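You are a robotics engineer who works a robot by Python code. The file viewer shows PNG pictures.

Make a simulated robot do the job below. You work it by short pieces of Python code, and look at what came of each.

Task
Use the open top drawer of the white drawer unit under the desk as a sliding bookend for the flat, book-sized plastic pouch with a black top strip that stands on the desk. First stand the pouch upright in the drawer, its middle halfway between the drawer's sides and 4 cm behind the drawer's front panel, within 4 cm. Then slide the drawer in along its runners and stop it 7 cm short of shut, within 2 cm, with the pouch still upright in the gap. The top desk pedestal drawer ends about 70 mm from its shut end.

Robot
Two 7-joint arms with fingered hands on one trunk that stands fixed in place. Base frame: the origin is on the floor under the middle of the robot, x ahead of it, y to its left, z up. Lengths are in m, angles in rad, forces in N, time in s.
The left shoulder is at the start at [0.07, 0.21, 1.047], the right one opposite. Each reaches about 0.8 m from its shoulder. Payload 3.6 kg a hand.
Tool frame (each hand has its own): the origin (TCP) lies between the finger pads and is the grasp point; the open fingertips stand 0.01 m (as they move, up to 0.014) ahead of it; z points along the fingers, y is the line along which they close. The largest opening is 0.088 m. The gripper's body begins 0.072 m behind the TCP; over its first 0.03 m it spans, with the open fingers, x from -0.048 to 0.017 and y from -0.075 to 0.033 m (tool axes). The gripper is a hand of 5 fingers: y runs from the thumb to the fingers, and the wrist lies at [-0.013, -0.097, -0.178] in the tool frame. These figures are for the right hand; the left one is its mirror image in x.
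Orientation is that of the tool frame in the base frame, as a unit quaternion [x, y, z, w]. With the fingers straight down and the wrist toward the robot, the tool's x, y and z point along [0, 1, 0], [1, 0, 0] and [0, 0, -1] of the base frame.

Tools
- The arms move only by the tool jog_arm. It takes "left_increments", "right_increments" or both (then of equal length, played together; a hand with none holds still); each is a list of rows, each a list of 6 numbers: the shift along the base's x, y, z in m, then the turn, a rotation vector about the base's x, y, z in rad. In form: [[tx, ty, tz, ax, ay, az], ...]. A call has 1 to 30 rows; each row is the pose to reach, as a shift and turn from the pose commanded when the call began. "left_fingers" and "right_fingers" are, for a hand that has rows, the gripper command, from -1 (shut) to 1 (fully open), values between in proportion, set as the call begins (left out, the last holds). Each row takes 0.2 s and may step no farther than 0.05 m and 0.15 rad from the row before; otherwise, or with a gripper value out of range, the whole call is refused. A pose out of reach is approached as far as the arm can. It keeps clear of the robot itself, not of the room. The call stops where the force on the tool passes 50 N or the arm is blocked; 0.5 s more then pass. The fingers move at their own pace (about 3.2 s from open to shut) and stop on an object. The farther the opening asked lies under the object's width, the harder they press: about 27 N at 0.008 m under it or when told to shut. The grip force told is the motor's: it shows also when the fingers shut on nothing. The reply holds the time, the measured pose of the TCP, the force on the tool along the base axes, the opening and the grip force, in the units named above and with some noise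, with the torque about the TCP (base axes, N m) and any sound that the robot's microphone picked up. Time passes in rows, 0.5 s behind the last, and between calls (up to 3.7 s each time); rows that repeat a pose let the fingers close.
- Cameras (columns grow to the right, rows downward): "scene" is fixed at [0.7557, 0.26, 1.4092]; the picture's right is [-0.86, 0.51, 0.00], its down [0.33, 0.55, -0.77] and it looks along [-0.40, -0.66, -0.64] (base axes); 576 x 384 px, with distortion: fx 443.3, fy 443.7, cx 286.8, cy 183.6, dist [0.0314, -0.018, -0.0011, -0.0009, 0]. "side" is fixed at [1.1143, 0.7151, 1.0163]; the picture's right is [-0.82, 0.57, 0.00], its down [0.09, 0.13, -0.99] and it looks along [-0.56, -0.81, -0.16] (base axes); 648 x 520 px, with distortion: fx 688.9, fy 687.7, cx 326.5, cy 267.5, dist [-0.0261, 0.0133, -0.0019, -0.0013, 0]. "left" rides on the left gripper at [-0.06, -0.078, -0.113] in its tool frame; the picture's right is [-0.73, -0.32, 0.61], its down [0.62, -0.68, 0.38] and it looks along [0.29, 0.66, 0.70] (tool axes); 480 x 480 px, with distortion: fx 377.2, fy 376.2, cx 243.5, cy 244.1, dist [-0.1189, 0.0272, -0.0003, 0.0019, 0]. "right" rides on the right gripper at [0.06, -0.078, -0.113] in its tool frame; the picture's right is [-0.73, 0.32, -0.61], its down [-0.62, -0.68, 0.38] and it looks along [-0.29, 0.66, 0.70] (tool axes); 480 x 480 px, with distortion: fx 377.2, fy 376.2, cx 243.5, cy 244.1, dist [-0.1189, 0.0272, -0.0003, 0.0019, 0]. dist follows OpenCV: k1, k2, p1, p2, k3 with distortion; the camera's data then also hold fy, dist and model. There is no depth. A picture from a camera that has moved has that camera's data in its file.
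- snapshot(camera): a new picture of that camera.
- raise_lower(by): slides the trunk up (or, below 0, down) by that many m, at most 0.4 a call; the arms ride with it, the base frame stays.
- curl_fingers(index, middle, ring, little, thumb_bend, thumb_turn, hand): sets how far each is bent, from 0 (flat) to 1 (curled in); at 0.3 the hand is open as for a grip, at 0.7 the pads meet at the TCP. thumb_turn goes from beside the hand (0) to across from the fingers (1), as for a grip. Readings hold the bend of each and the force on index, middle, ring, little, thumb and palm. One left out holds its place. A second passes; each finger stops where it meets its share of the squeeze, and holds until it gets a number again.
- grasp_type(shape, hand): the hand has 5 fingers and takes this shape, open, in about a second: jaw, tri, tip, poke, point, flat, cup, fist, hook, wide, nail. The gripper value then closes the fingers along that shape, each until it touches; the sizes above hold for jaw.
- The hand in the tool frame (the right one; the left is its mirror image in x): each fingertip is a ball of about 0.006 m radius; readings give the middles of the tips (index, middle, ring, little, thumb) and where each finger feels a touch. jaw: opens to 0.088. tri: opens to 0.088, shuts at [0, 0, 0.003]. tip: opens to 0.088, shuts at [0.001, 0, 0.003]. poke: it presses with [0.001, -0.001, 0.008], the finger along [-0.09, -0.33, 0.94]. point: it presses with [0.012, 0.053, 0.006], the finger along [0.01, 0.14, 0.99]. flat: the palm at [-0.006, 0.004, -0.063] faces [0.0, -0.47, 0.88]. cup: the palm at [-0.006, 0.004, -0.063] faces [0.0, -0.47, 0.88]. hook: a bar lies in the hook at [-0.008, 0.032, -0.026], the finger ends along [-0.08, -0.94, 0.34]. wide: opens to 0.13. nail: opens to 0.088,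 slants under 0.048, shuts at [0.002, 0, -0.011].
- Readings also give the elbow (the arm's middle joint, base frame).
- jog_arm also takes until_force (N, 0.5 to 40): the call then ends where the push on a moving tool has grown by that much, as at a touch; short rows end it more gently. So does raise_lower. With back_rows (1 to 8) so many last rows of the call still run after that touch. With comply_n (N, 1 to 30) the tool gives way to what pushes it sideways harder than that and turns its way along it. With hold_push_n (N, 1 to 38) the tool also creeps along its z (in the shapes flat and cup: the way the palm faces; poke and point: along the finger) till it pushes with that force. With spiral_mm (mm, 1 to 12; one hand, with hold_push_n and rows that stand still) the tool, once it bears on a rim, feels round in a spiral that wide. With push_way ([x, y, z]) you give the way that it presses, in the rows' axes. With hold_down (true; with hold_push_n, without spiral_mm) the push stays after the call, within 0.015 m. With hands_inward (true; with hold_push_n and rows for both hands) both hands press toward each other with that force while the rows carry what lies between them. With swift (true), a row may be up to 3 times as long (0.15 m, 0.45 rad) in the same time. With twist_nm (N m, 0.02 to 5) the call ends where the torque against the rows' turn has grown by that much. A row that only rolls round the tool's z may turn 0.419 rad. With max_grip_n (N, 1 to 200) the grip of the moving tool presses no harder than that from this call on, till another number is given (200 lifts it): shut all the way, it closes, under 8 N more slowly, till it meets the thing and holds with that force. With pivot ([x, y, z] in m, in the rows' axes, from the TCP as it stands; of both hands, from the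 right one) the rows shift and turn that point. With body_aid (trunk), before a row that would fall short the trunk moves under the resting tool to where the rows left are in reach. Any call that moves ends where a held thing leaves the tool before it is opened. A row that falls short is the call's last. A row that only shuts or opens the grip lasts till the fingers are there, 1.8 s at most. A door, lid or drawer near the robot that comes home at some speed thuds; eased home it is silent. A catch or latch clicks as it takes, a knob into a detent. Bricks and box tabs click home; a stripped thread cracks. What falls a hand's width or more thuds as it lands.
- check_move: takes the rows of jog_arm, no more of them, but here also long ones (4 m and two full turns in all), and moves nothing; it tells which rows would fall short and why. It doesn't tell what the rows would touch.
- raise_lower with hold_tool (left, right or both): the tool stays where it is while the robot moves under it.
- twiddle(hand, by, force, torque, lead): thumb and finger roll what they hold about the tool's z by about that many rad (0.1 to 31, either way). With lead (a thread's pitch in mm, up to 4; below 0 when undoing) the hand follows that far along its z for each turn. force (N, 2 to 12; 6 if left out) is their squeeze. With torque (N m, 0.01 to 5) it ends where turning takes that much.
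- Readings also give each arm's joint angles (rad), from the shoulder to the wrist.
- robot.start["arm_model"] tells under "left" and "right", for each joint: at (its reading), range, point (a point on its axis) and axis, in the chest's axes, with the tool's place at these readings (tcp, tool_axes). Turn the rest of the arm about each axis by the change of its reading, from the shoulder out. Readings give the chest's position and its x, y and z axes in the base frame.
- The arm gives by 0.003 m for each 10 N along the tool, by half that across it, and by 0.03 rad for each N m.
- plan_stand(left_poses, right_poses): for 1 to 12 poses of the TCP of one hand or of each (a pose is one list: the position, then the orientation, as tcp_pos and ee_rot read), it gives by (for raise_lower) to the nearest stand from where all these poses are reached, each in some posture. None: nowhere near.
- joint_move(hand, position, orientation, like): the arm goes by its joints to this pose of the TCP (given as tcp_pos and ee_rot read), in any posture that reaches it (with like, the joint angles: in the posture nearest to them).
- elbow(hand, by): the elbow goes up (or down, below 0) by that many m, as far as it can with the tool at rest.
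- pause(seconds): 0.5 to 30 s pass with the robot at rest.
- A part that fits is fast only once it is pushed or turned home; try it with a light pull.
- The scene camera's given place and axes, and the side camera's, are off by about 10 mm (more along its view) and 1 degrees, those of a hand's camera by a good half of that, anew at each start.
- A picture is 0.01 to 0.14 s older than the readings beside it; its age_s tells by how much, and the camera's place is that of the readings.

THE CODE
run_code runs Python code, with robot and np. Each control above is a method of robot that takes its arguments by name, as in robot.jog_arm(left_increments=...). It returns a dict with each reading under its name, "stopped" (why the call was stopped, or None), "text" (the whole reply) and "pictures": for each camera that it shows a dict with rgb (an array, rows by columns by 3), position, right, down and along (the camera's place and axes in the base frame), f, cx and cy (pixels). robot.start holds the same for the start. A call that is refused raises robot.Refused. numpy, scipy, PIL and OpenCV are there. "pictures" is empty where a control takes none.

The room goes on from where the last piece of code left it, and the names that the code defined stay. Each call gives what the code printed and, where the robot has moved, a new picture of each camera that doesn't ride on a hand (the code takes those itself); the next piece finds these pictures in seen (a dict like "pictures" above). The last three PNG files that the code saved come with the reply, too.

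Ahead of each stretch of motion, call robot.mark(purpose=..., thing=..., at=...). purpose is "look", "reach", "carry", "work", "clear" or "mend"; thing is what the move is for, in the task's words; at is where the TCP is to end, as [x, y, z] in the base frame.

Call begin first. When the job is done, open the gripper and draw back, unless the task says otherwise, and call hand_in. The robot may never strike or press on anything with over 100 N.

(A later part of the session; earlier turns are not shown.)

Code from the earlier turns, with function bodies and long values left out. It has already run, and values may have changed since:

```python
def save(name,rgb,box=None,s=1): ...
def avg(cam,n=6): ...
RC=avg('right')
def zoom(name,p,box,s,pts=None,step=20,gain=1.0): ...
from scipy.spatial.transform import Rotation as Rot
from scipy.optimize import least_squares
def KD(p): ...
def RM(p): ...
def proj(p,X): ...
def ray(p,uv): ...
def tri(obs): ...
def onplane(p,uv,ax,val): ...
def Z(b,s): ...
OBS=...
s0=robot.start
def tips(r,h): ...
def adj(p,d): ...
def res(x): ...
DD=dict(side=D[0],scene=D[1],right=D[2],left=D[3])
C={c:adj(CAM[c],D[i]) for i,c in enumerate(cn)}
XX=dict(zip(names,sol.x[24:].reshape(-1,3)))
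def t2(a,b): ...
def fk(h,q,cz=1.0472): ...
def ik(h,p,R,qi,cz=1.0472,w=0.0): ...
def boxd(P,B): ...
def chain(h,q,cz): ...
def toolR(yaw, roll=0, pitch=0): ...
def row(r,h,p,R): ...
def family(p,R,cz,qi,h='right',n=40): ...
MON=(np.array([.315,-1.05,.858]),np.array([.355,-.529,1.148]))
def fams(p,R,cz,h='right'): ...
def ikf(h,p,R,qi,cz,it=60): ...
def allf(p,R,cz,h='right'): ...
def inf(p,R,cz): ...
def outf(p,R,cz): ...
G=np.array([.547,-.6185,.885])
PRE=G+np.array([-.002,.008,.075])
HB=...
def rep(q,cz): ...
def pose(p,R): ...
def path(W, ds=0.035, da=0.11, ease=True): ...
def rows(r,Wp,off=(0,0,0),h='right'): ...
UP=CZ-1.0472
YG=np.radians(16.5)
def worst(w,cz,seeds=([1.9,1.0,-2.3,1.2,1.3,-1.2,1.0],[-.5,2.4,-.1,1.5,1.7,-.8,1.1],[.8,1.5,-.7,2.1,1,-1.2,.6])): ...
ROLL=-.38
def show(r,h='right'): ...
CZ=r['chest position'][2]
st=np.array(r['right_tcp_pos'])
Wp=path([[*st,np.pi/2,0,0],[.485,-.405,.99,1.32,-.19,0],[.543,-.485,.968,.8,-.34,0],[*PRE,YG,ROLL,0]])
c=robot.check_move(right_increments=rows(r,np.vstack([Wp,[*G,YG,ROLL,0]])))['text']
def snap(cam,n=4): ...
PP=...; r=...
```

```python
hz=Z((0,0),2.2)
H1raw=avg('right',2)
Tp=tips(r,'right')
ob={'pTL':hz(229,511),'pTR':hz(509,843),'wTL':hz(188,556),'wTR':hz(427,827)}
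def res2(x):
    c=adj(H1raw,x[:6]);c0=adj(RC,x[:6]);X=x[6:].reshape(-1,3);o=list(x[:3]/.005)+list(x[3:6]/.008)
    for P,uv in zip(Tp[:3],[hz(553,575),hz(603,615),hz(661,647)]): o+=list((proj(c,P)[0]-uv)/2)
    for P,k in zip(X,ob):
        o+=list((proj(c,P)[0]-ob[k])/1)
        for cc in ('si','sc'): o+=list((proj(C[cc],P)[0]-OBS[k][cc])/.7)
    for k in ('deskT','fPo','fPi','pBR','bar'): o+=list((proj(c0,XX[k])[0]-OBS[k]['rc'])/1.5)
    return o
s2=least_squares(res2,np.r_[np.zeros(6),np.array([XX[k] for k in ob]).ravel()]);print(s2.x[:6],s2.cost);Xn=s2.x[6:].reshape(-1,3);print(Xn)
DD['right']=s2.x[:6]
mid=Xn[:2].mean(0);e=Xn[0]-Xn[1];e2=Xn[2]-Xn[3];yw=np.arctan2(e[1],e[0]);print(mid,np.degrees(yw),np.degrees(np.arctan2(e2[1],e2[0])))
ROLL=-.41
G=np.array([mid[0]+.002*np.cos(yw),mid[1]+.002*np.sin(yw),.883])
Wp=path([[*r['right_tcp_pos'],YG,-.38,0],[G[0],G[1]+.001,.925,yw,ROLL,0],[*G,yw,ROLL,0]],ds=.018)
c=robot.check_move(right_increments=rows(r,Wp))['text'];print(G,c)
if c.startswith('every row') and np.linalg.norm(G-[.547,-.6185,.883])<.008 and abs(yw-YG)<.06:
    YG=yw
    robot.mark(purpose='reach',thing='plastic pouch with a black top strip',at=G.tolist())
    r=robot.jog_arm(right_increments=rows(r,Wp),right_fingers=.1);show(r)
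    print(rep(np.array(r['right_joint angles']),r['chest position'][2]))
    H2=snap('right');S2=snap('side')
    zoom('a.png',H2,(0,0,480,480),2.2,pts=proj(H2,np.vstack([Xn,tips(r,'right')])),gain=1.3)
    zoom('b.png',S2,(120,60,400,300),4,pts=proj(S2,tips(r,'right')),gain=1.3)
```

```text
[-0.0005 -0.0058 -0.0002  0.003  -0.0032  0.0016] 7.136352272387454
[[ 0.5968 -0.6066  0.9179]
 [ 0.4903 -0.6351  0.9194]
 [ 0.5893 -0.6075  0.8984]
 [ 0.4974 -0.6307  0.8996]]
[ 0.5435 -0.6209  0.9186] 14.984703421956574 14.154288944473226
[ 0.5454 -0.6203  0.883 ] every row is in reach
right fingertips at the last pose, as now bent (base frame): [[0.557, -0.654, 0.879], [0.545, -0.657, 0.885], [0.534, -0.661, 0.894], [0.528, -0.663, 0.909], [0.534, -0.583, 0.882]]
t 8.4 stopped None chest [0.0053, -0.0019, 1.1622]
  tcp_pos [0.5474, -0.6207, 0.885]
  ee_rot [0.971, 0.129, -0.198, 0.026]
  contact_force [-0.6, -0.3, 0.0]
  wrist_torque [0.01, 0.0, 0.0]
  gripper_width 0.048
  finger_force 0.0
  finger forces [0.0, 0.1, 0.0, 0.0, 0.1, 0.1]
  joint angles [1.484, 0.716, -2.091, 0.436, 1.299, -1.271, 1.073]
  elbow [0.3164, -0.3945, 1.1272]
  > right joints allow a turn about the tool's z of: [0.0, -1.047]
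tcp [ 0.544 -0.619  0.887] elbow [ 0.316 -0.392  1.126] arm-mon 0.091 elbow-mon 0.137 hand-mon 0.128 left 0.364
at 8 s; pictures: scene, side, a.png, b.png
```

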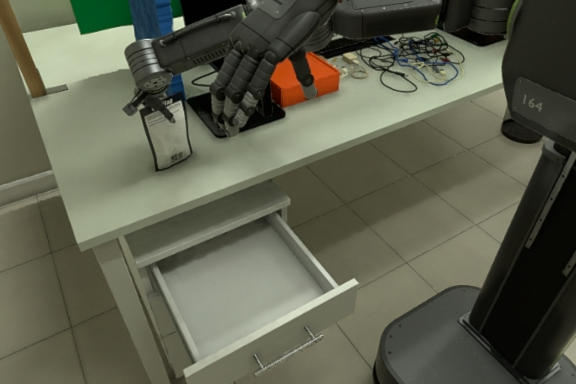

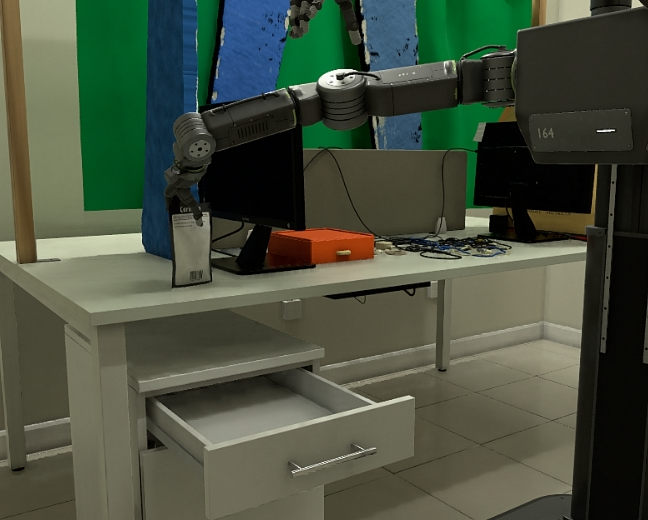

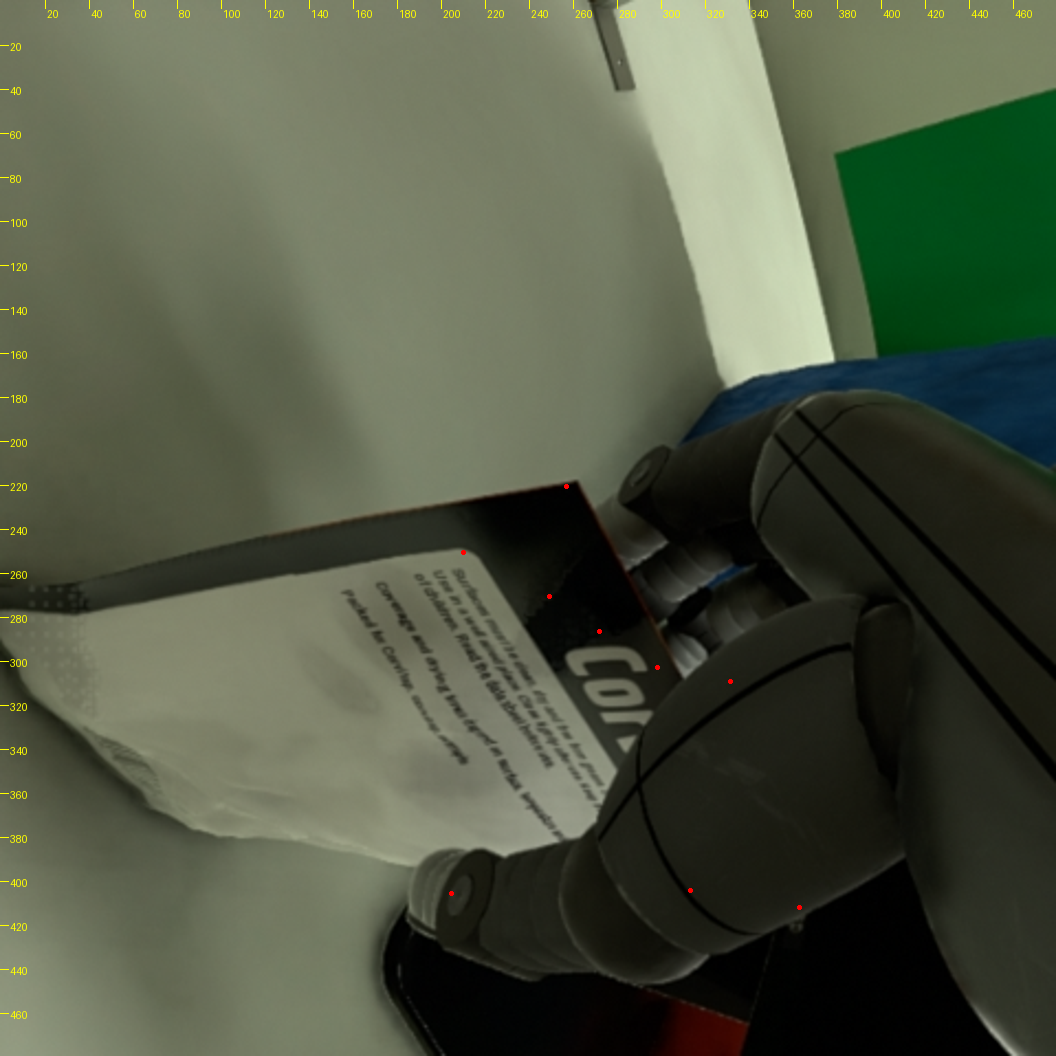

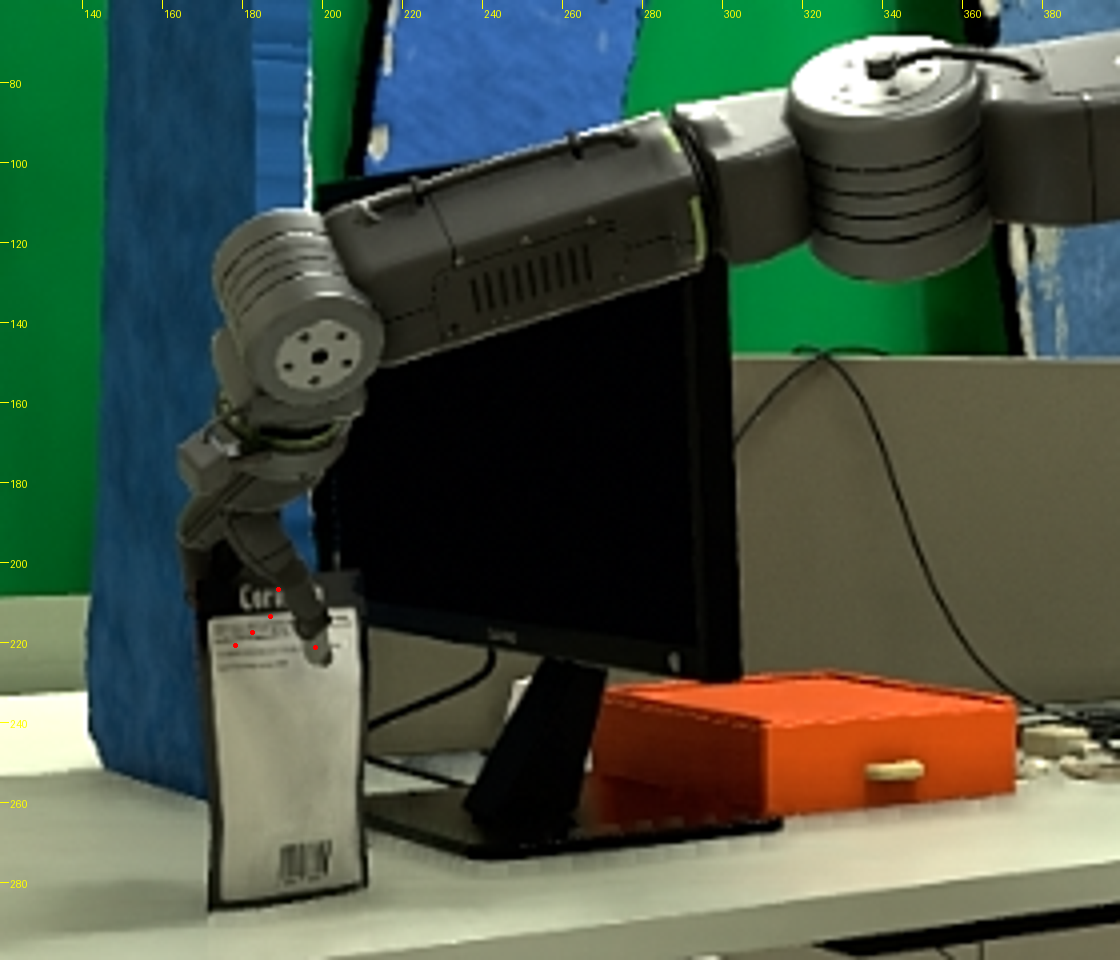

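```python
robot.mark(purpose='reach',thing='plastic pouch with a black top strip',at=G.tolist())
r=robot.jog_arm(right_increments=[[0]*6],right_fingers=-1,max_grip_n=14);show(r);print(r['right_fingertips'],r['right_bend'])
print([ (k,v) for k,v in r.items() if 'touch' in k])
H3=snap('right');S3=snap('side');C3=snap('scene')
zoom('a.png',H3,(0,0,480,480),2.2,pts=proj(H3,np.vstack([Xn,tips(r,'right')])),gain=1.3)
zoom('b.png',S3,(140,165,260,305),7,pts=proj(S3,PP),gain=1.3)
zoom('c.png',C3,(110,65,230,195),7,pts=proj(C3,PP),gain=1.3)
```

```text
t 11.1 stopped None chest [0.0053, -0.0018, 1.1622]
  tcp_pos [0.5476, -0.6208, 0.8848]
  ee_rot [0.971, 0.129, -0.198, 0.024]
  contact_force [0.6, -0.3, 0.8]
  wrist_torque [0.03, 0.0, -0.02]
  gripper_width 0.0023
  finger_force 13.9
  finger forces [7.9, 2.4, 2.1, 0.1, 12.2, 0.0]
  joint angles [1.48, 0.714, -2.089, 0.429, 1.3, -1.269, 1.068]
  elbow [0.3152, -0.3907, 1.127]
  > right joints allow a turn about the tool's z of: [0.0, -1.047]
[[0.0038, 0.0087, 0.0036], [-0.0109, 0.0067, 0.003], [-0.0232, 0.0034, 0.0007], [-0.0356, 0.0043, -0.0104], [0.0017, -0.0066, 0.0023]] [0.67, 0.7, 0.71, 0.71, 0.69, 1.0]
[('right_touch', [[0.0044, 0.0062, 0.0043], [-0.008, 0.0017, 0.0035], [-0.0215, -0.0012, 0.0], None, [0.0012, -0.0032, 0.0027]])]
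at 11 s; pictures: scene, side, a.png, b.png, c.png
```

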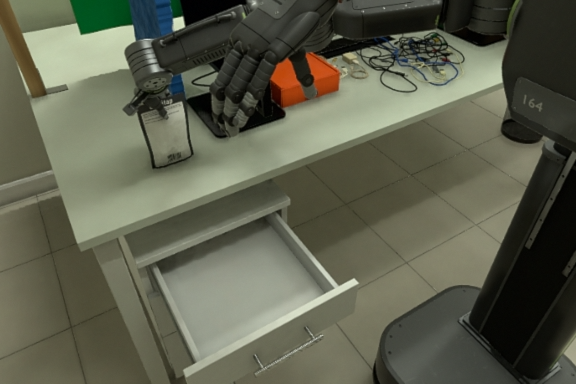

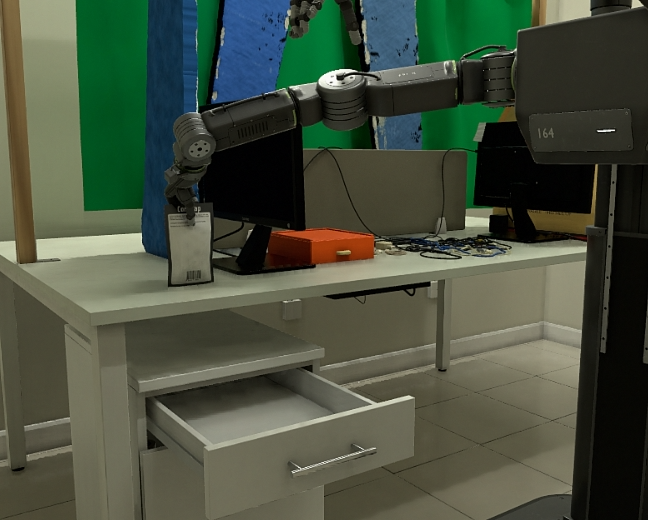

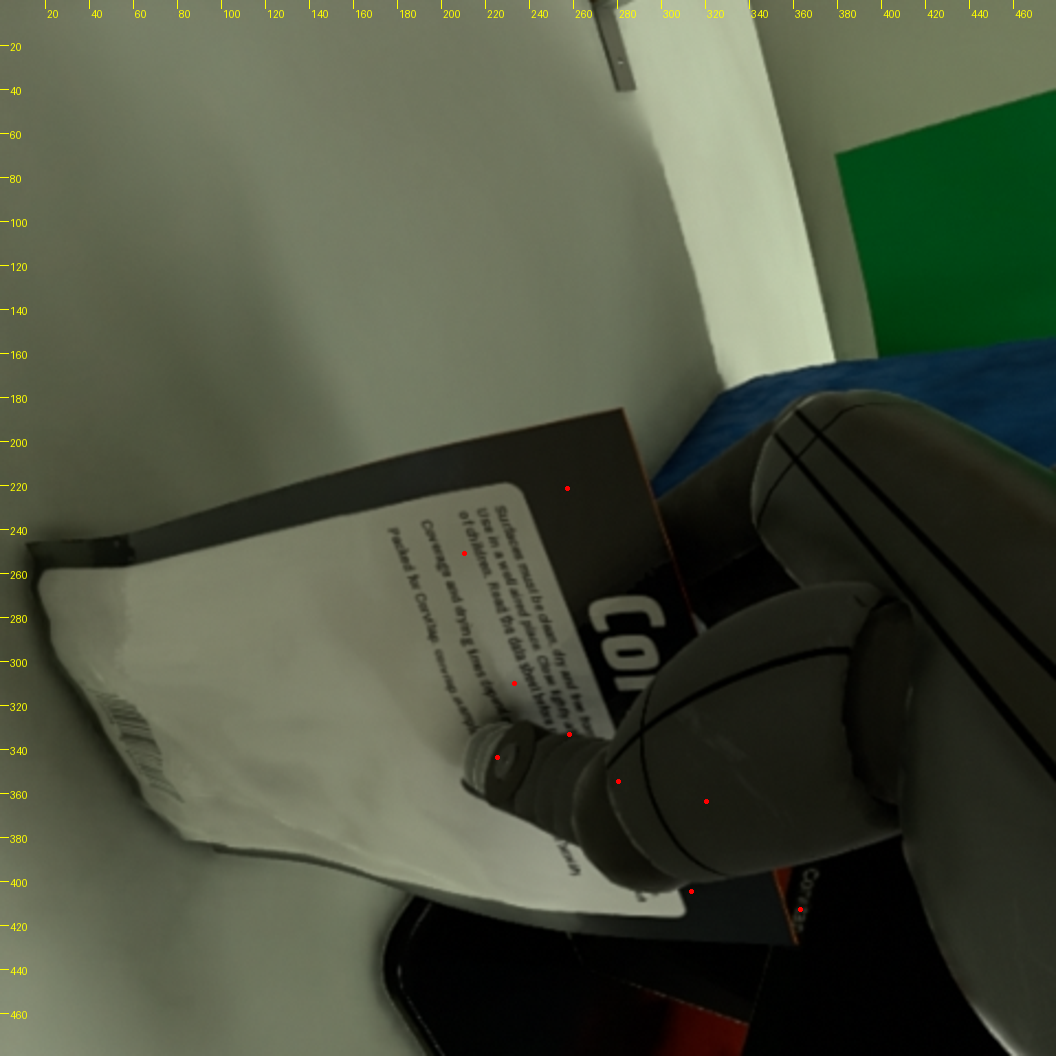

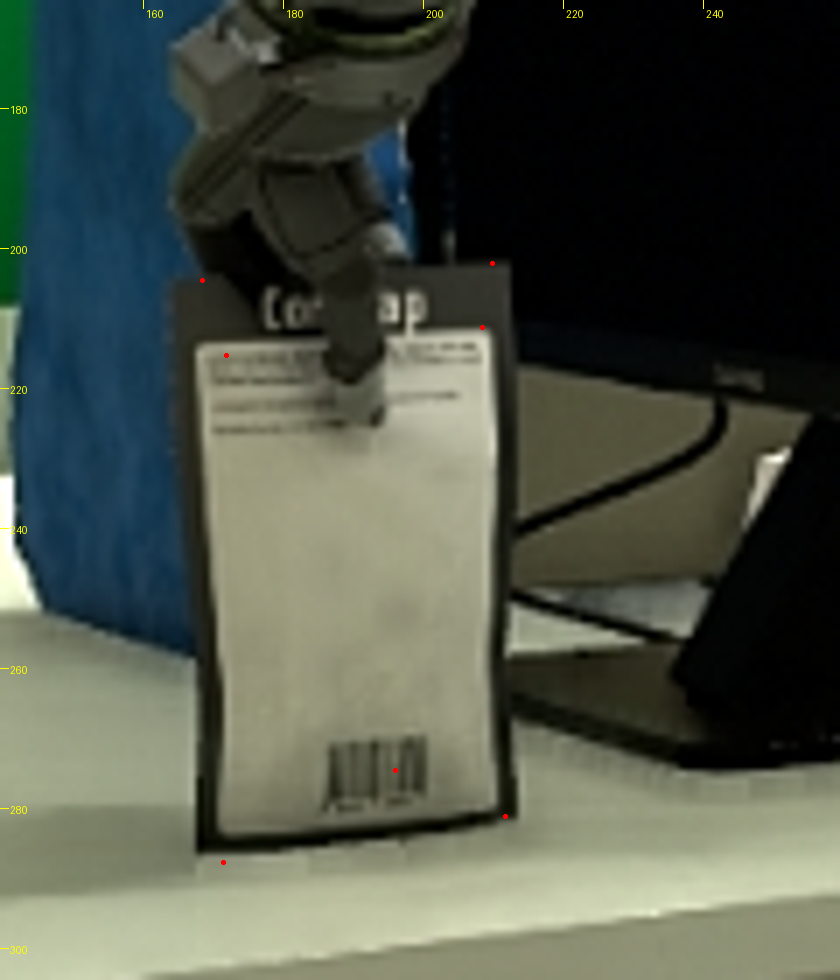

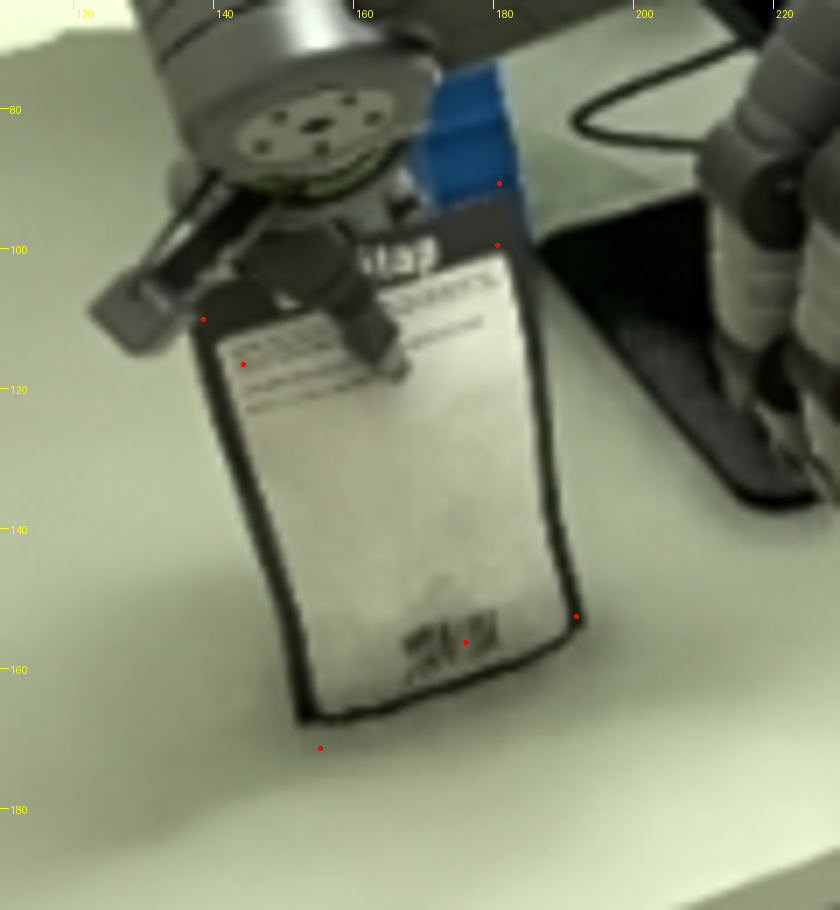

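```python
Rz=lambda a:Rot.from_euler('z',a).as_matrix()
org=np.array([mid[0],mid[1],XX['deskT'][2]])
W0=dict(zip(ob,Xn));W0.update({k:XX[k] for k in ('pBL','pBR','bar')})
MOD={k:Rz(YG).T@(v-org) for k,v in W0.items()};print(MOD)
def fitpouch(obs,x0):
    def f(x):
        R=Rot.from_euler('ZYX',x[3:]).as_matrix()
        return np.concatenate([(proj(c,x[:3]+R@MOD[k])[0]-uv)/s for c,k,uv,s in obs])
    s=least_squares(f,x0,loss='soft_l1');print('pouch',s.x[:3],'yaw,side,lean',np.degrees(s.x[3:]),'res',np.round(s.fun,1));return s.x
a=Z((140,165),7);b=Z((110,65),7)
HOBS={'pTL':hz(623,408),'pTR':hz(798,945),'pBL':hz(25,541),'wTL':hz(520,480),'wTR':hz(688,916),'bar':hz(130,745)}
obs=[(H3,k,uv,3) for k,uv in HOBS.items()]+[(S3,k,a(*u),.7) for k,u in dict(pTL=(173,281),pTR=(510,261),pBL=(196,854),pBR=(517,820),wTL=(196,343),wTR=(493,327),bar=(378,769)).items()]+[(C3,k,b(*u),.7) for k,u in dict(pTR=(513,189),pBL=(298,725),pBR=(588,626),wTL=(215,344),wTR=(505,251),bar=(452,643)).items()]
xp=fitpouch(obs,np.r_[org,0,0,0])
Rt=Rot.from_quat(r['right_ee_rot']).as_matrix();pt=np.array(r['right_tcp_pos'])
Rp_t=Rt.T@Rot.from_euler('ZYX',xp[3:]).as_matrix();pp_t=Rt.T@(xp[:3]-pt);print(xp[:3]-pt)
dy=YG-xp[3]
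A=path([[*pt,YG,ROLL,0],[pt[0],pt[1]+.012,.912,YG,ROLL,0],[.54,-.50,.92,YG,ROLL,0],[.525,-.40,.90,YG,ROLL,0],[.505,-.30,.79,dy,ROLL,0],[.5,-.275,.68,dy,ROLL,0]])
B=path([[*pt,YG,ROLL,0],[pt[0],pt[1]+.012,.912,YG,ROLL,0],[.55,-.50,.92,.65,ROLL,0],[.54,-.38,.90,1.3,ROLL,0],[.52,-.31,.80,2.3,ROLL,0],[.5,-.285,.74,np.pi+dy,ROLL,0]],da=.135)
for Wp in (A,B):
    print(len(Wp),robot.check_move(right_increments=rows(r,Wp[:30]))['text'])
    for w in Wp[::2]: print(w.round(3),worst(w,CZ,seeds=([1.9,1.0,-2.3,1.2,1.3,-1.2,1.0],[.8,.8,-1.2,1.3,1.4,-.6,-1.],[1.5,.3,-2.4,1.2,1.6,-1.3,2.2])))
```

```text
{'pTL': array([ 0.0551, -0.    ,  0.1705]), 'pTR': array([-0.0551, -0.    ,  0.1719]), 'wTL': array([0.0477, 0.0011, 0.1509]), 'wTR': array([-0.0471,  0.0024,  0.1521]), 'pBL': array([ 0.051 , -0.0028,  0.0001]), 'pBR': array([-0.054 , -0.0011, -0.0002]), 'bar': array([-0.0025,  0.0107,  0.0223])}
pouch [ 0.5456 -0.6237  0.7481] yaw,side,lean [ 1.5919 -0.473   0.8785] res [-0.2  0.8 -0.5 -0.3  0.3  1.3 -0.6  0.7 -0.5 -0.1  1.7  0.7 -1.6 -1.2  0.1 -0.3 -0.3 -0.3  0.3  0.1 -0.6 -0.2 -0.4 -0.1  0.2 -0.2  0.4 -0.  -0.2  0.2 -0.2
  0.7 -0.5 -1.  -0.2  0.7 -0.3 -0.3]
[-0.002  -0.0029 -0.1367]
17 right hand would fall short: row 6, 7, 8, 9, 10 (row 6: joint 3, 6 at its end (1 is at the shoulder); short by 0.013 m and 0.017 rad; another posture of the arm reaches the last pose; with body_aid the robot looks for a place from which the rows are in reach)
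right fingertips at the last pose, as now bent (base frame): [[0.501, -0.281, 0.675], [0.488, -0.281, 0.681], [0.476, -0.281, 0.688], [0.469, -0.283, 0.703], [0.495, -0.266, 0.677]]
[ 0.548 -0.617  0.898  0.262 -0.41   0.   ] hand 0.132 | n14 0.095..0.111 q1 1.6..1.3 q2 0.6..0.7
[ 0.546 -0.578  0.917  0.262 -0.41   0.   ] hand 0.131 | n3 0.094..0.103 q1 1.8..1.7 q2 0.7..0.8
[ 0.54  -0.504  0.92   0.262 -0.41   0.   ] hand 0.142
[ 0.531 -0.436  0.911  0.262 -0.41   0.   ] hand 0.148
[ 0.521 -0.378  0.888  0.259 -0.41   0.   ] hand 0.157
[ 0.511 -0.328  0.839  0.242 -0.41   0.   ] hand 0.180
[ 0.504 -0.296  0.78   0.234 -0.41   0.   ] hand 0.210 | n1 0.232..0.232 q1 1.6..1.6 q2 0.3..0.3
[ 0.501 -0.279  0.716  0.234 -0.41   0.   ] hand 0.242 | n2 0.251..0.259 q1 1.4..1.4 q2 0.3..0.3
[ 0.5   -0.275  0.68   0.234 -0.41   0.   ] hand 0.260 | n3 0.263..0.276 q1 1.3..1.3 q2 0.2..0.3 | n1 0.332..0.332 q1 0.6..0.6 q2 -0.4..-0.4
27 every row is in reach
right fingertips at the last pose, as now bent (base frame): [[0.493, -0.275, 0.735], [0.505, -0.275, 0.741], [0.517, -0.275, 0.748], [0.524, -0.273, 0.763], [0.498, -0.29, 0.737]]
[ 0.548 -0.617  0.898  0.262 -0.41   0.   ] hand 0.132 | n14 0.095..0.111 q1 1.6..1.3 q2 0.6..0.7
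[ 0.548 -0.576  0.917  0.341 -0.41   0.   ] hand 0.129 | n5 0.081..0.098 q1 1.8..1.7 q2 0.8..0.8
[ 0.55  -0.502  0.92   0.639 -0.41   0.   ] hand 0.130 | n5 0.088..0.111 q1 2.0..1.8 q2 0.8..0.9
[ 0.548 -0.446  0.916  0.895 -0.41   0.   ] hand 0.144 | n6 0.090..0.124 q1 2.0..1.8 q2 0.8..1.0
[ 0.543 -0.398  0.906  1.158 -0.41   0.   ] hand 0.160 | n9 0.087..0.130 q1 2.0..1.6 q2 0.9..1.1
[ 0.538 -0.368  0.893  1.42  -0.41   0.   ] hand 0.171 | n15 0.089..0.114 q1 2.0..1.1 q2 0.9..1.1
[ 0.533 -0.345  0.867  1.68  -0.41   0.   ] hand 0.181 | n25 0.090..0.138 q1 1.9..0.4 q2 1.0..0.8
[ 0.527 -0.327  0.836  1.94  -0.41   0.   ] hand 0.185 | n36 0.090..0.229 q1 1.9..0.2 q2 1.0..0.2
[ 0.522 -0.314  0.808  2.2   -0.41   0.   ] hand 0.175 | n40 0.087..0.213 q1 1.8..0.2 q2 1.0..0.0
[ 0.517 -0.304  0.789  2.461 -0.41   0.   ] hand 0.169 | n41 0.082..0.194 q1 1.7..0.1 q2 1.0..0.2
[ 0.512 -0.296  0.772  2.721 -0.41   0.   ] hand 0.169 | n65 0.076..0.178 q1 1.7..0.1 q2 1.0..0.3
[ 0.507 -0.289  0.757  2.981 -0.41   0.   ] hand 0.155 | n40 0.073..0.158 q1 1.6..0.2 q2 0.9..0.5 | n34 0.073..0.161 q1 1.5..0.2 q2 1.0..0.4
[ 0.502 -0.286  0.745  3.241 -0.41   0.   ] hand 0.152 | n33 0.072..0.139 q1 1.6..0.2 q2 0.9..0.6 | n28 0.072..0.139 q1 1.4..0.2 q2 1.0..0.6
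[ 0.5   -0.285  0.74   3.375 -0.41   0.   ] hand 0.146 | n31 0.074..0.131 q1 1.6..0.3 q2 0.8..0.6 | n25 0.074..0.128 q1 1.4..0.3 q2 1.0..0.6
at 11 s; pictures: scene, side
```

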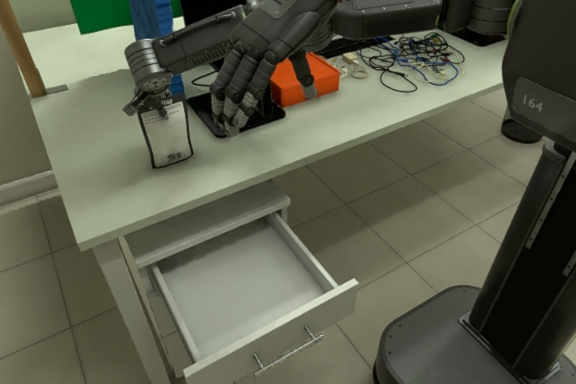

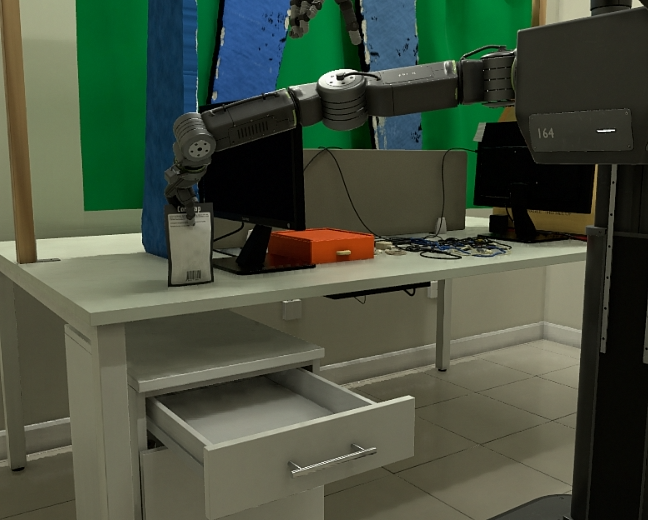

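```python
SEEDS=([1.9,1.0,-2.3,1.2,1.3,-1.2,1.0],[1.5,.3,-2.4,1.2,1.6,-1.3,2.2])
for ym in (.5,.62):
    A=path([[*pt,YG,ROLL,0],[pt[0],pt[1]+.010,.908,YG,ROLL,0],[.548,-.52,.912,ym-.1,ROLL,0],[.54,-.42,.90,ym,ROLL,0],[.515,-.32,.80,.4,ROLL,0],[.5,-.28,.72,dy+.02,ROLL,0],[.499,-.272,.665,dy,ROLL,0]],ds=.03)
    print(ym,len(A),robot.check_move(right_increments=rows(r,np.vstack([A,[.499,-.25,.62,dy,ROLL,0],[.499,-.25,.69,dy,ROLL+.1,0]])))['text'])
for w in A[::2]: print(w.round(3),worst(w,CZ,seeds=SEEDS))
for cz in (1.1,1.06):
  for yw_,ro,pi_ in ((0,.3,0),(.15,.3,0),(.15,.3,.15),(.15,0,.15),(0,0,.2)):
    print(cz,yw_,ro,pi_)
    for y in (-.085,-.2,-.33):
        for F in allf([.5,y,.495],toolR(yw_,ro,pi_),cz): print('    ',y,len(F),F[0].round(2),F[-1].round(2))
```

```text
0.5 19 every row is in reach
right fingertips at the last pose, as now bent (base frame): [[0.5, -0.256, 0.685], [0.487, -0.256, 0.69], [0.475, -0.256, 0.696], [0.466, -0.259, 0.71], [0.494, -0.241, 0.687]]
0.62 19 every row is in reach
right fingertips at the last pose, as now bent (base frame): [[0.5, -0.256, 0.685], [0.487, -0.256, 0.69], [0.475, -0.256, 0.696], [0.466, -0.259, 0.71], [0.494, -0.241, 0.687]]
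[ 0.548 -0.618  0.896  0.262 -0.41   0.   ] hand 0.132 | n16 0.097..0.112 q1 1.5..1.3 q2 0.6..0.7
[ 0.548 -0.582  0.911  0.335 -0.41   0.   ] hand 0.129 | n5 0.081..0.096 q1 1.8..1.6 q2 0.7..0.8
[ 0.548 -0.516  0.912  0.525 -0.41   0.   ] hand 0.129 | n4 0.092..0.109 q1 1.9..1.8 q2 0.8..0.9
[ 0.544 -0.455  0.907  0.601 -0.41   0.   ] hand 0.151 | n3 0.119..0.134 q1 1.9..1.9 q2 0.8..0.8
[ 0.537 -0.403  0.893  0.611 -0.41   0.   ] hand 0.183 | n2 0.149..0.160 q1 1.9..1.9 q2 0.7..0.7
[ 0.527 -0.358  0.853  0.52  -0.41   0.   ] hand 0.186 | n1 0.177..0.177 q1 1.8..1.8 q2 0.6..0.6
[ 0.516 -0.322  0.803  0.405 -0.41   0.   ] hand 0.198 | n1 0.204..0.204 q1 1.7..1.7 q2 0.4..0.4
[ 0.504 -0.291  0.752  0.296 -0.41   0.   ] hand 0.225 | n2 0.232..0.241 q1 1.6..1.5 q2 0.3..0.4
[ 0.499 -0.275  0.696  0.241 -0.41   0.   ] hand 0.252 | n3 0.257..0.271 q1 1.4..1.3 q2 0.2..0.3
[ 0.499 -0.272  0.665  0.234 -0.41   0.   ] hand 0.269 | n4 0.271..0.288 q1 1.3..1.2 q2 0.2..0.2
1.1 0 0.3 0
     -0.2 32 [ 0.87  0.11 -2.11  0.71  0.78 -1.15  2.96] [ 0.39 -0.37  0.51  0.71 -1.48 -0.89  2.18]
     -0.33 52 [ 0.92  0.37 -2.2   0.82  0.76 -0.97  2.96] [ 0.83 -0.33  1.93  0.82 -2.8  -0.3   2.29]
1.1 0.15 0.3 0
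     -0.085 9 [ 0.76 -0.3  -2.51  0.2   1.18 -1.02  2.77] [ 0.7  -0.25 -1.8   0.23  0.48 -1.09  2.72]
     -0.085 29 [ 0.75 -0.27 -2.23  0.23  0.89 -1.06  2.77] [ 0.58 -0.37  0.15  0.18 -1.43 -1.    2.55]
     -0.085 1 [ 0.73 -0.39  2.56  0.12 -0.72  0.94 -0.43] [ 0.73 -0.39  2.56  0.12 -0.72  0.94 -0.43]
     -0.2 32 [ 0.89  0.17 -2.13  0.83  0.67 -1.12  2.95] [ 0.32 -0.38  0.49  0.83 -1.42 -0.78  1.99]
     -0.33 54 [ 0.93  0.42 -2.22  0.9   0.63 -0.92  2.95] [ 0.82 -0.35  1.92  0.9  -2.79 -0.14  2.18]
     -0.33 55 [ 0.32  0.32 -0.6   0.9   2.83  1.02 -0.93] [ 1.04 -0.19  2.55  0.9  -1.37  0.3   0.22]
1.1 0.15 0.3 0.15
     -0.085 30 [ 0.94 -0.09 -2.37  0.68  0.99 -0.98  2.97] [ 0.34 -0.37  0.09  0.68 -1.11 -0.94  2.14]
     -0.2 32 [ 0.96  0.26 -2.2   0.96  0.71 -0.96  2.98] [ 0.27 -0.35  0.46  0.96 -1.06 -0.76  1.69]
     -0.33 71 [ 1.01  0.46 -2.34  0.96  0.71 -0.72  2.98] [ 1.01 -0.23  2.34  0.96  0.42 -0.05 -1.41]
     -0.33 12 [ 1.01 -0.24  2.32  0.96 -2.81  0.05  1.83] [ 1.08 -0.15  2.55  0.96 -2.02  0.13  0.83]
1.1 0.15 0 0.15
     -0.2 41 [ 1.03  0.05 -2.52  0.63  1.49 -0.9   2.45] [ 0.59 -0.38  0.91  0.63 -1.48 -0.9   1.63]
     -0.2 1 [ 0.96 -0.38  2.2   0.63 -2.84 -0.6   1.92] [ 0.96 -0.38  2.2   0.63 -2.84 -0.6   1.92]
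     -0.33 59 [ 1.04  0.29 -2.52  0.67  1.48 -0.74  2.32] [ 1.   -0.15  2.33  0.67 -2.81 -0.44  1.65]
1.1 0 0 0.2
     -0.2 45 [ 1.02  0.04 -2.54  0.57  1.67 -0.89  2.45] [ 0.7  -0.38  1.22  0.57 -1.69 -0.89  1.74]
     -0.2 6 [ 0.88 -0.38  1.89  0.57 -2.37 -0.73  1.84] [ 0.97 -0.33  2.26  0.57 -2.8  -0.68  1.98]
     -0.33 59 [ 1.02  0.27 -2.53  0.58  1.68 -0.75  2.27] [ 0.99 -0.1   2.36  0.58 -2.76 -0.55  1.71]
1.06 0 0.3 0
     -0.085 4 [ 0.91 -0.12 -2.1   0.66  0.86 -1.32  2.97] [ 0.84 -0.08 -1.85  0.66  0.63 -1.38  2.9 ]
     -0.085 6 [ 0.45 -0.23 -0.56  0.66 -0.64 -1.38  2.47] [ 0.4  -0.36 -0.16  0.66 -1.03 -1.27  2.36]
     -0.2 4 [ 0.93  0.26 -1.97  1.01  0.66 -1.32  2.98] [ 0.81  0.29 -1.72  1.01  0.47 -1.39  2.88]
     -0.2 12 [ 0.33  0.08 -0.59  1.01 -0.46 -1.39  2.32] [ 0.26 -0.36  0.27  1.01 -1.2  -1.04  1.98]
     -0.33 36 [ 1.    0.51 -2.11  1.09  0.68 -1.11  2.97] [ 0.39 -0.36  0.83  1.09 -1.25 -0.72  1.58]
1.06 0.15 0.3 0
     -0.085 5 [ 0.95 -0.05 -2.13  0.81  0.78 -1.3   2.96] [ 0.82  0.01 -1.81  0.81  0.49 -1.38  2.84]
     -0.085 10 [ 0.43 -0.1  -0.8   0.81 -0.46 -1.39  2.4 ] [ 0.3  -0.38 -0.08  0.81 -1.13 -1.16  2.17]
     -0.2 10 [ 0.96  0.3  -2.04  1.1   0.6  -1.27  2.96] [ 0.58  0.34 -1.29  1.1   0.07 -1.39  2.58]
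     -0.2 18 [ 0.47  0.29 -1.06  1.1  -0.1  -1.39  2.46] [ 0.2  -0.36  0.27  1.1  -1.15 -0.94  1.81]
     -0.33 37 [ 1.05  0.53 -2.22  1.15  0.6  -1.03  2.97] [ 0.35 -0.37  0.83  1.15 -1.1  -0.63  1.33]
     -0.33 3 [ 1.09 -0.36  2.31  1.15 -1.52  0.12  0.59] [ 1.15 -0.3   2.47  1.15 -1.65  0.21  0.58]
1.06 0.15 0.3 0.15
     -0.085 27 [ 0.99  0.07 -2.1   0.99  0.76 -1.19  2.98] [ 0.23 -0.37 -0.02  0.99 -0.97 -1.08  1.97]
     -0.2 31 [ 1.03  0.37 -2.12  1.19  0.66 -1.09  2.98] [ 0.19 -0.36  0.32  1.19 -0.91 -0.92  1.57]
     -0.33 40 [ 1.12  0.58 -2.32  1.2   0.66 -0.83  2.98] [ 0.43 -0.38  1.    1.2  -0.82 -0.65  0.94]
     -0.33 4 [ 1.19 -0.26  2.47  1.2  -2.83  0.14  1.71] [ 1.21 -0.22  2.55  1.2  -2.62  0.16  1.43]
1.06 0.15 0 0.15
     -0.085 16 [ 1.1  -0.16 -2.54  0.64  1.6  -1.05  2.54] [ 0.75 -0.03 -1.32  0.64  0.42 -1.39  2.32]
     -0.085 6 [ 0.52 -0.23 -0.39  0.64 -0.47 -1.38  2.  ] [ 0.49 -0.36  0.02  0.64 -0.86 -1.3   1.88]
     -0.2 16 [ 1.21  0.12 -2.54  0.95  1.44 -0.93  2.61] [ 0.7   0.31 -1.29  0.95  0.45 -1.38  2.26]
     -0.2 10 [ 0.38 -0.03 -0.25  0.95 -0.44 -1.39  1.76] [ 0.42 -0.37  0.47  0.95 -1.06 -1.14  1.48]
     -0.33 63 [ 1.21  0.39 -2.53  0.97  1.34 -0.8   2.47] [ 1.18 -0.22  2.42  0.97 -2.8  -0.32  1.54]
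1.06 0 0 0.2
     -0.085 16 [ 1.1  -0.16 -2.54  0.6   1.72 -1.05  2.57] [ 0.77 -0.04 -1.32  0.6   0.52 -1.38  2.4 ]
     -0.085 6 [ 0.55 -0.24 -0.3   0.6  -0.46 -1.39  2.08] [ 0.54 -0.37  0.12  0.6  -0.86 -1.31  1.98]
     -0.2 16 [ 1.21  0.13 -2.54  0.91  1.57 -0.92  2.62] [ 0.72  0.3  -1.29  0.91  0.55 -1.38  2.35]
     -0.2 8 [ 0.4  -0.13 -0.02  0.91 -0.57 -1.38  1.77] [ 0.47 -0.37  0.55  0.91 -1.05 -1.18  1.58]
     -0.33 63 [ 1.21  0.38 -2.53  0.91  1.51 -0.79  2.45] [ 1.19 -0.17  2.47  0.91 -2.78 -0.42  1.61]
at 11 s; pictures: scene, side
```

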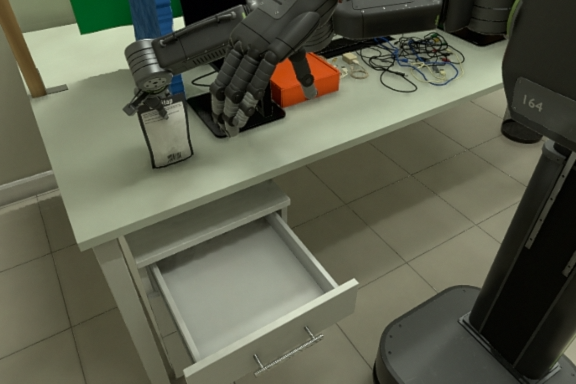

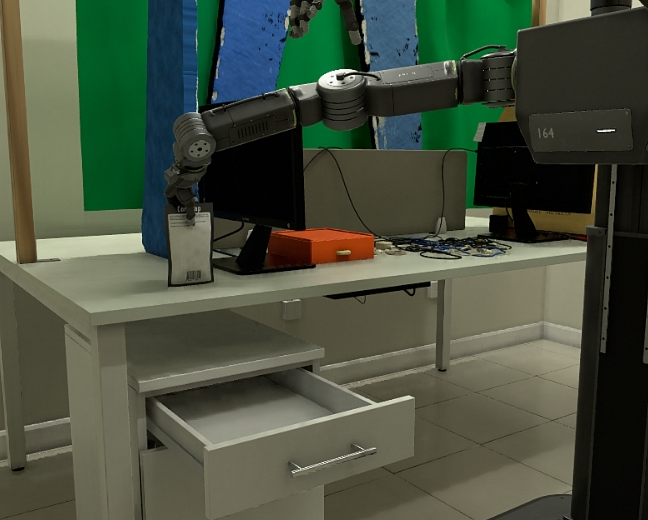

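```python
ym=.54
A=path([[*pt,YG,ROLL,0],[pt[0],pt[1]+.008,.908,YG,ROLL,0],[.548,-.52,.914,ym-.13,ROLL,0],[.54,-.41,.90,ym,ROLL,0],[.515,-.32,.81,.4,ROLL,0],[.499,-.272,.70,dy,ROLL,0]],ds=.027)
c=robot.check_move(right_increments=rows(r,A))['text'];print(len(A),c)
if c.startswith('every row'):
    robot.mark(purpose='carry',thing='plastic pouch with a black top strip',at=[.499,-.25,.622])
    r=robot.jog_arm(right_increments=rows(r,A));show(r);print(r['right_fingertips'])
def pouchpose(r):
    Rt=Rot.from_quat(r['right_ee_rot']).as_matrix();return np.r_[np.array(r['right_tcp_pos'])+Rt@pp_t,Rot.from_matrix(Rt@Rp_t).as_euler('ZYX')]
def ppts(x): return np.array([x[:3]+Rot.from_euler('ZYX',x[3:]).as_matrix()@v for v in MOD.values()])
x=pouchpose(r);print(x[:3],np.degrees(x[3:]))
H4=snap('right');S4=snap('side');C4=snap('scene')
zoom('a.png',H4,(0,0,480,480),2.2,pts=list(HOBS.values()),gain=1.3)
zoom('b.png',S4,(250,280,390,430),6,pts=proj(S4,ppts(x)),gain=1.3)
zoom('c.png',C4,(190,210,330,350),7,pts=proj(C4,ppts(x)),gain=1.3)
```

```text
20 every row is in reach
right fingertips at the last pose, as now bent (base frame): [[0.5, -0.278, 0.695], [0.487, -0.278, 0.701], [0.475, -0.278, 0.708], [0.468, -0.28, 0.723], [0.494, -0.263, 0.697]]
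t 15.7 stopped None chest [0.0046, -0.0008, 1.1618]
  tcp_pos [0.496, -0.2724, 0.6996]
  ee_rot [0.973, 0.114, -0.2, 0.026]
  contact_force [-0.2, -0.1, -1.4]
  wrist_torque [-0.02, 0.0, 0.01]
  gripper_width 0.0013
  finger_force 14.3
  finger forces [8.3, 1.8, 2.5, 0.1, 12.3, 0.0]
  joint angles [1.379, 0.262, -2.421, 1.052, 1.508, -1.381, 2.138]
  elbow [0.3628, -0.2695, 1.083]
  > right joints allow a turn about the tool's z of: [0.175, -1.571]
[[0.0056, 0.0079, 0.003], [-0.0088, 0.0038, 0.0036], [-0.022, 0.0035, 0.0011], [-0.0356, 0.0043, -0.0104], [0.0009, -0.0084, 0.0025]]
[ 0.4936 -0.2766  0.563 ] [-0.0629 -0.3589  0.2929]
at 16 s; pictures: scene, side, a.png, b.png, c.png
```

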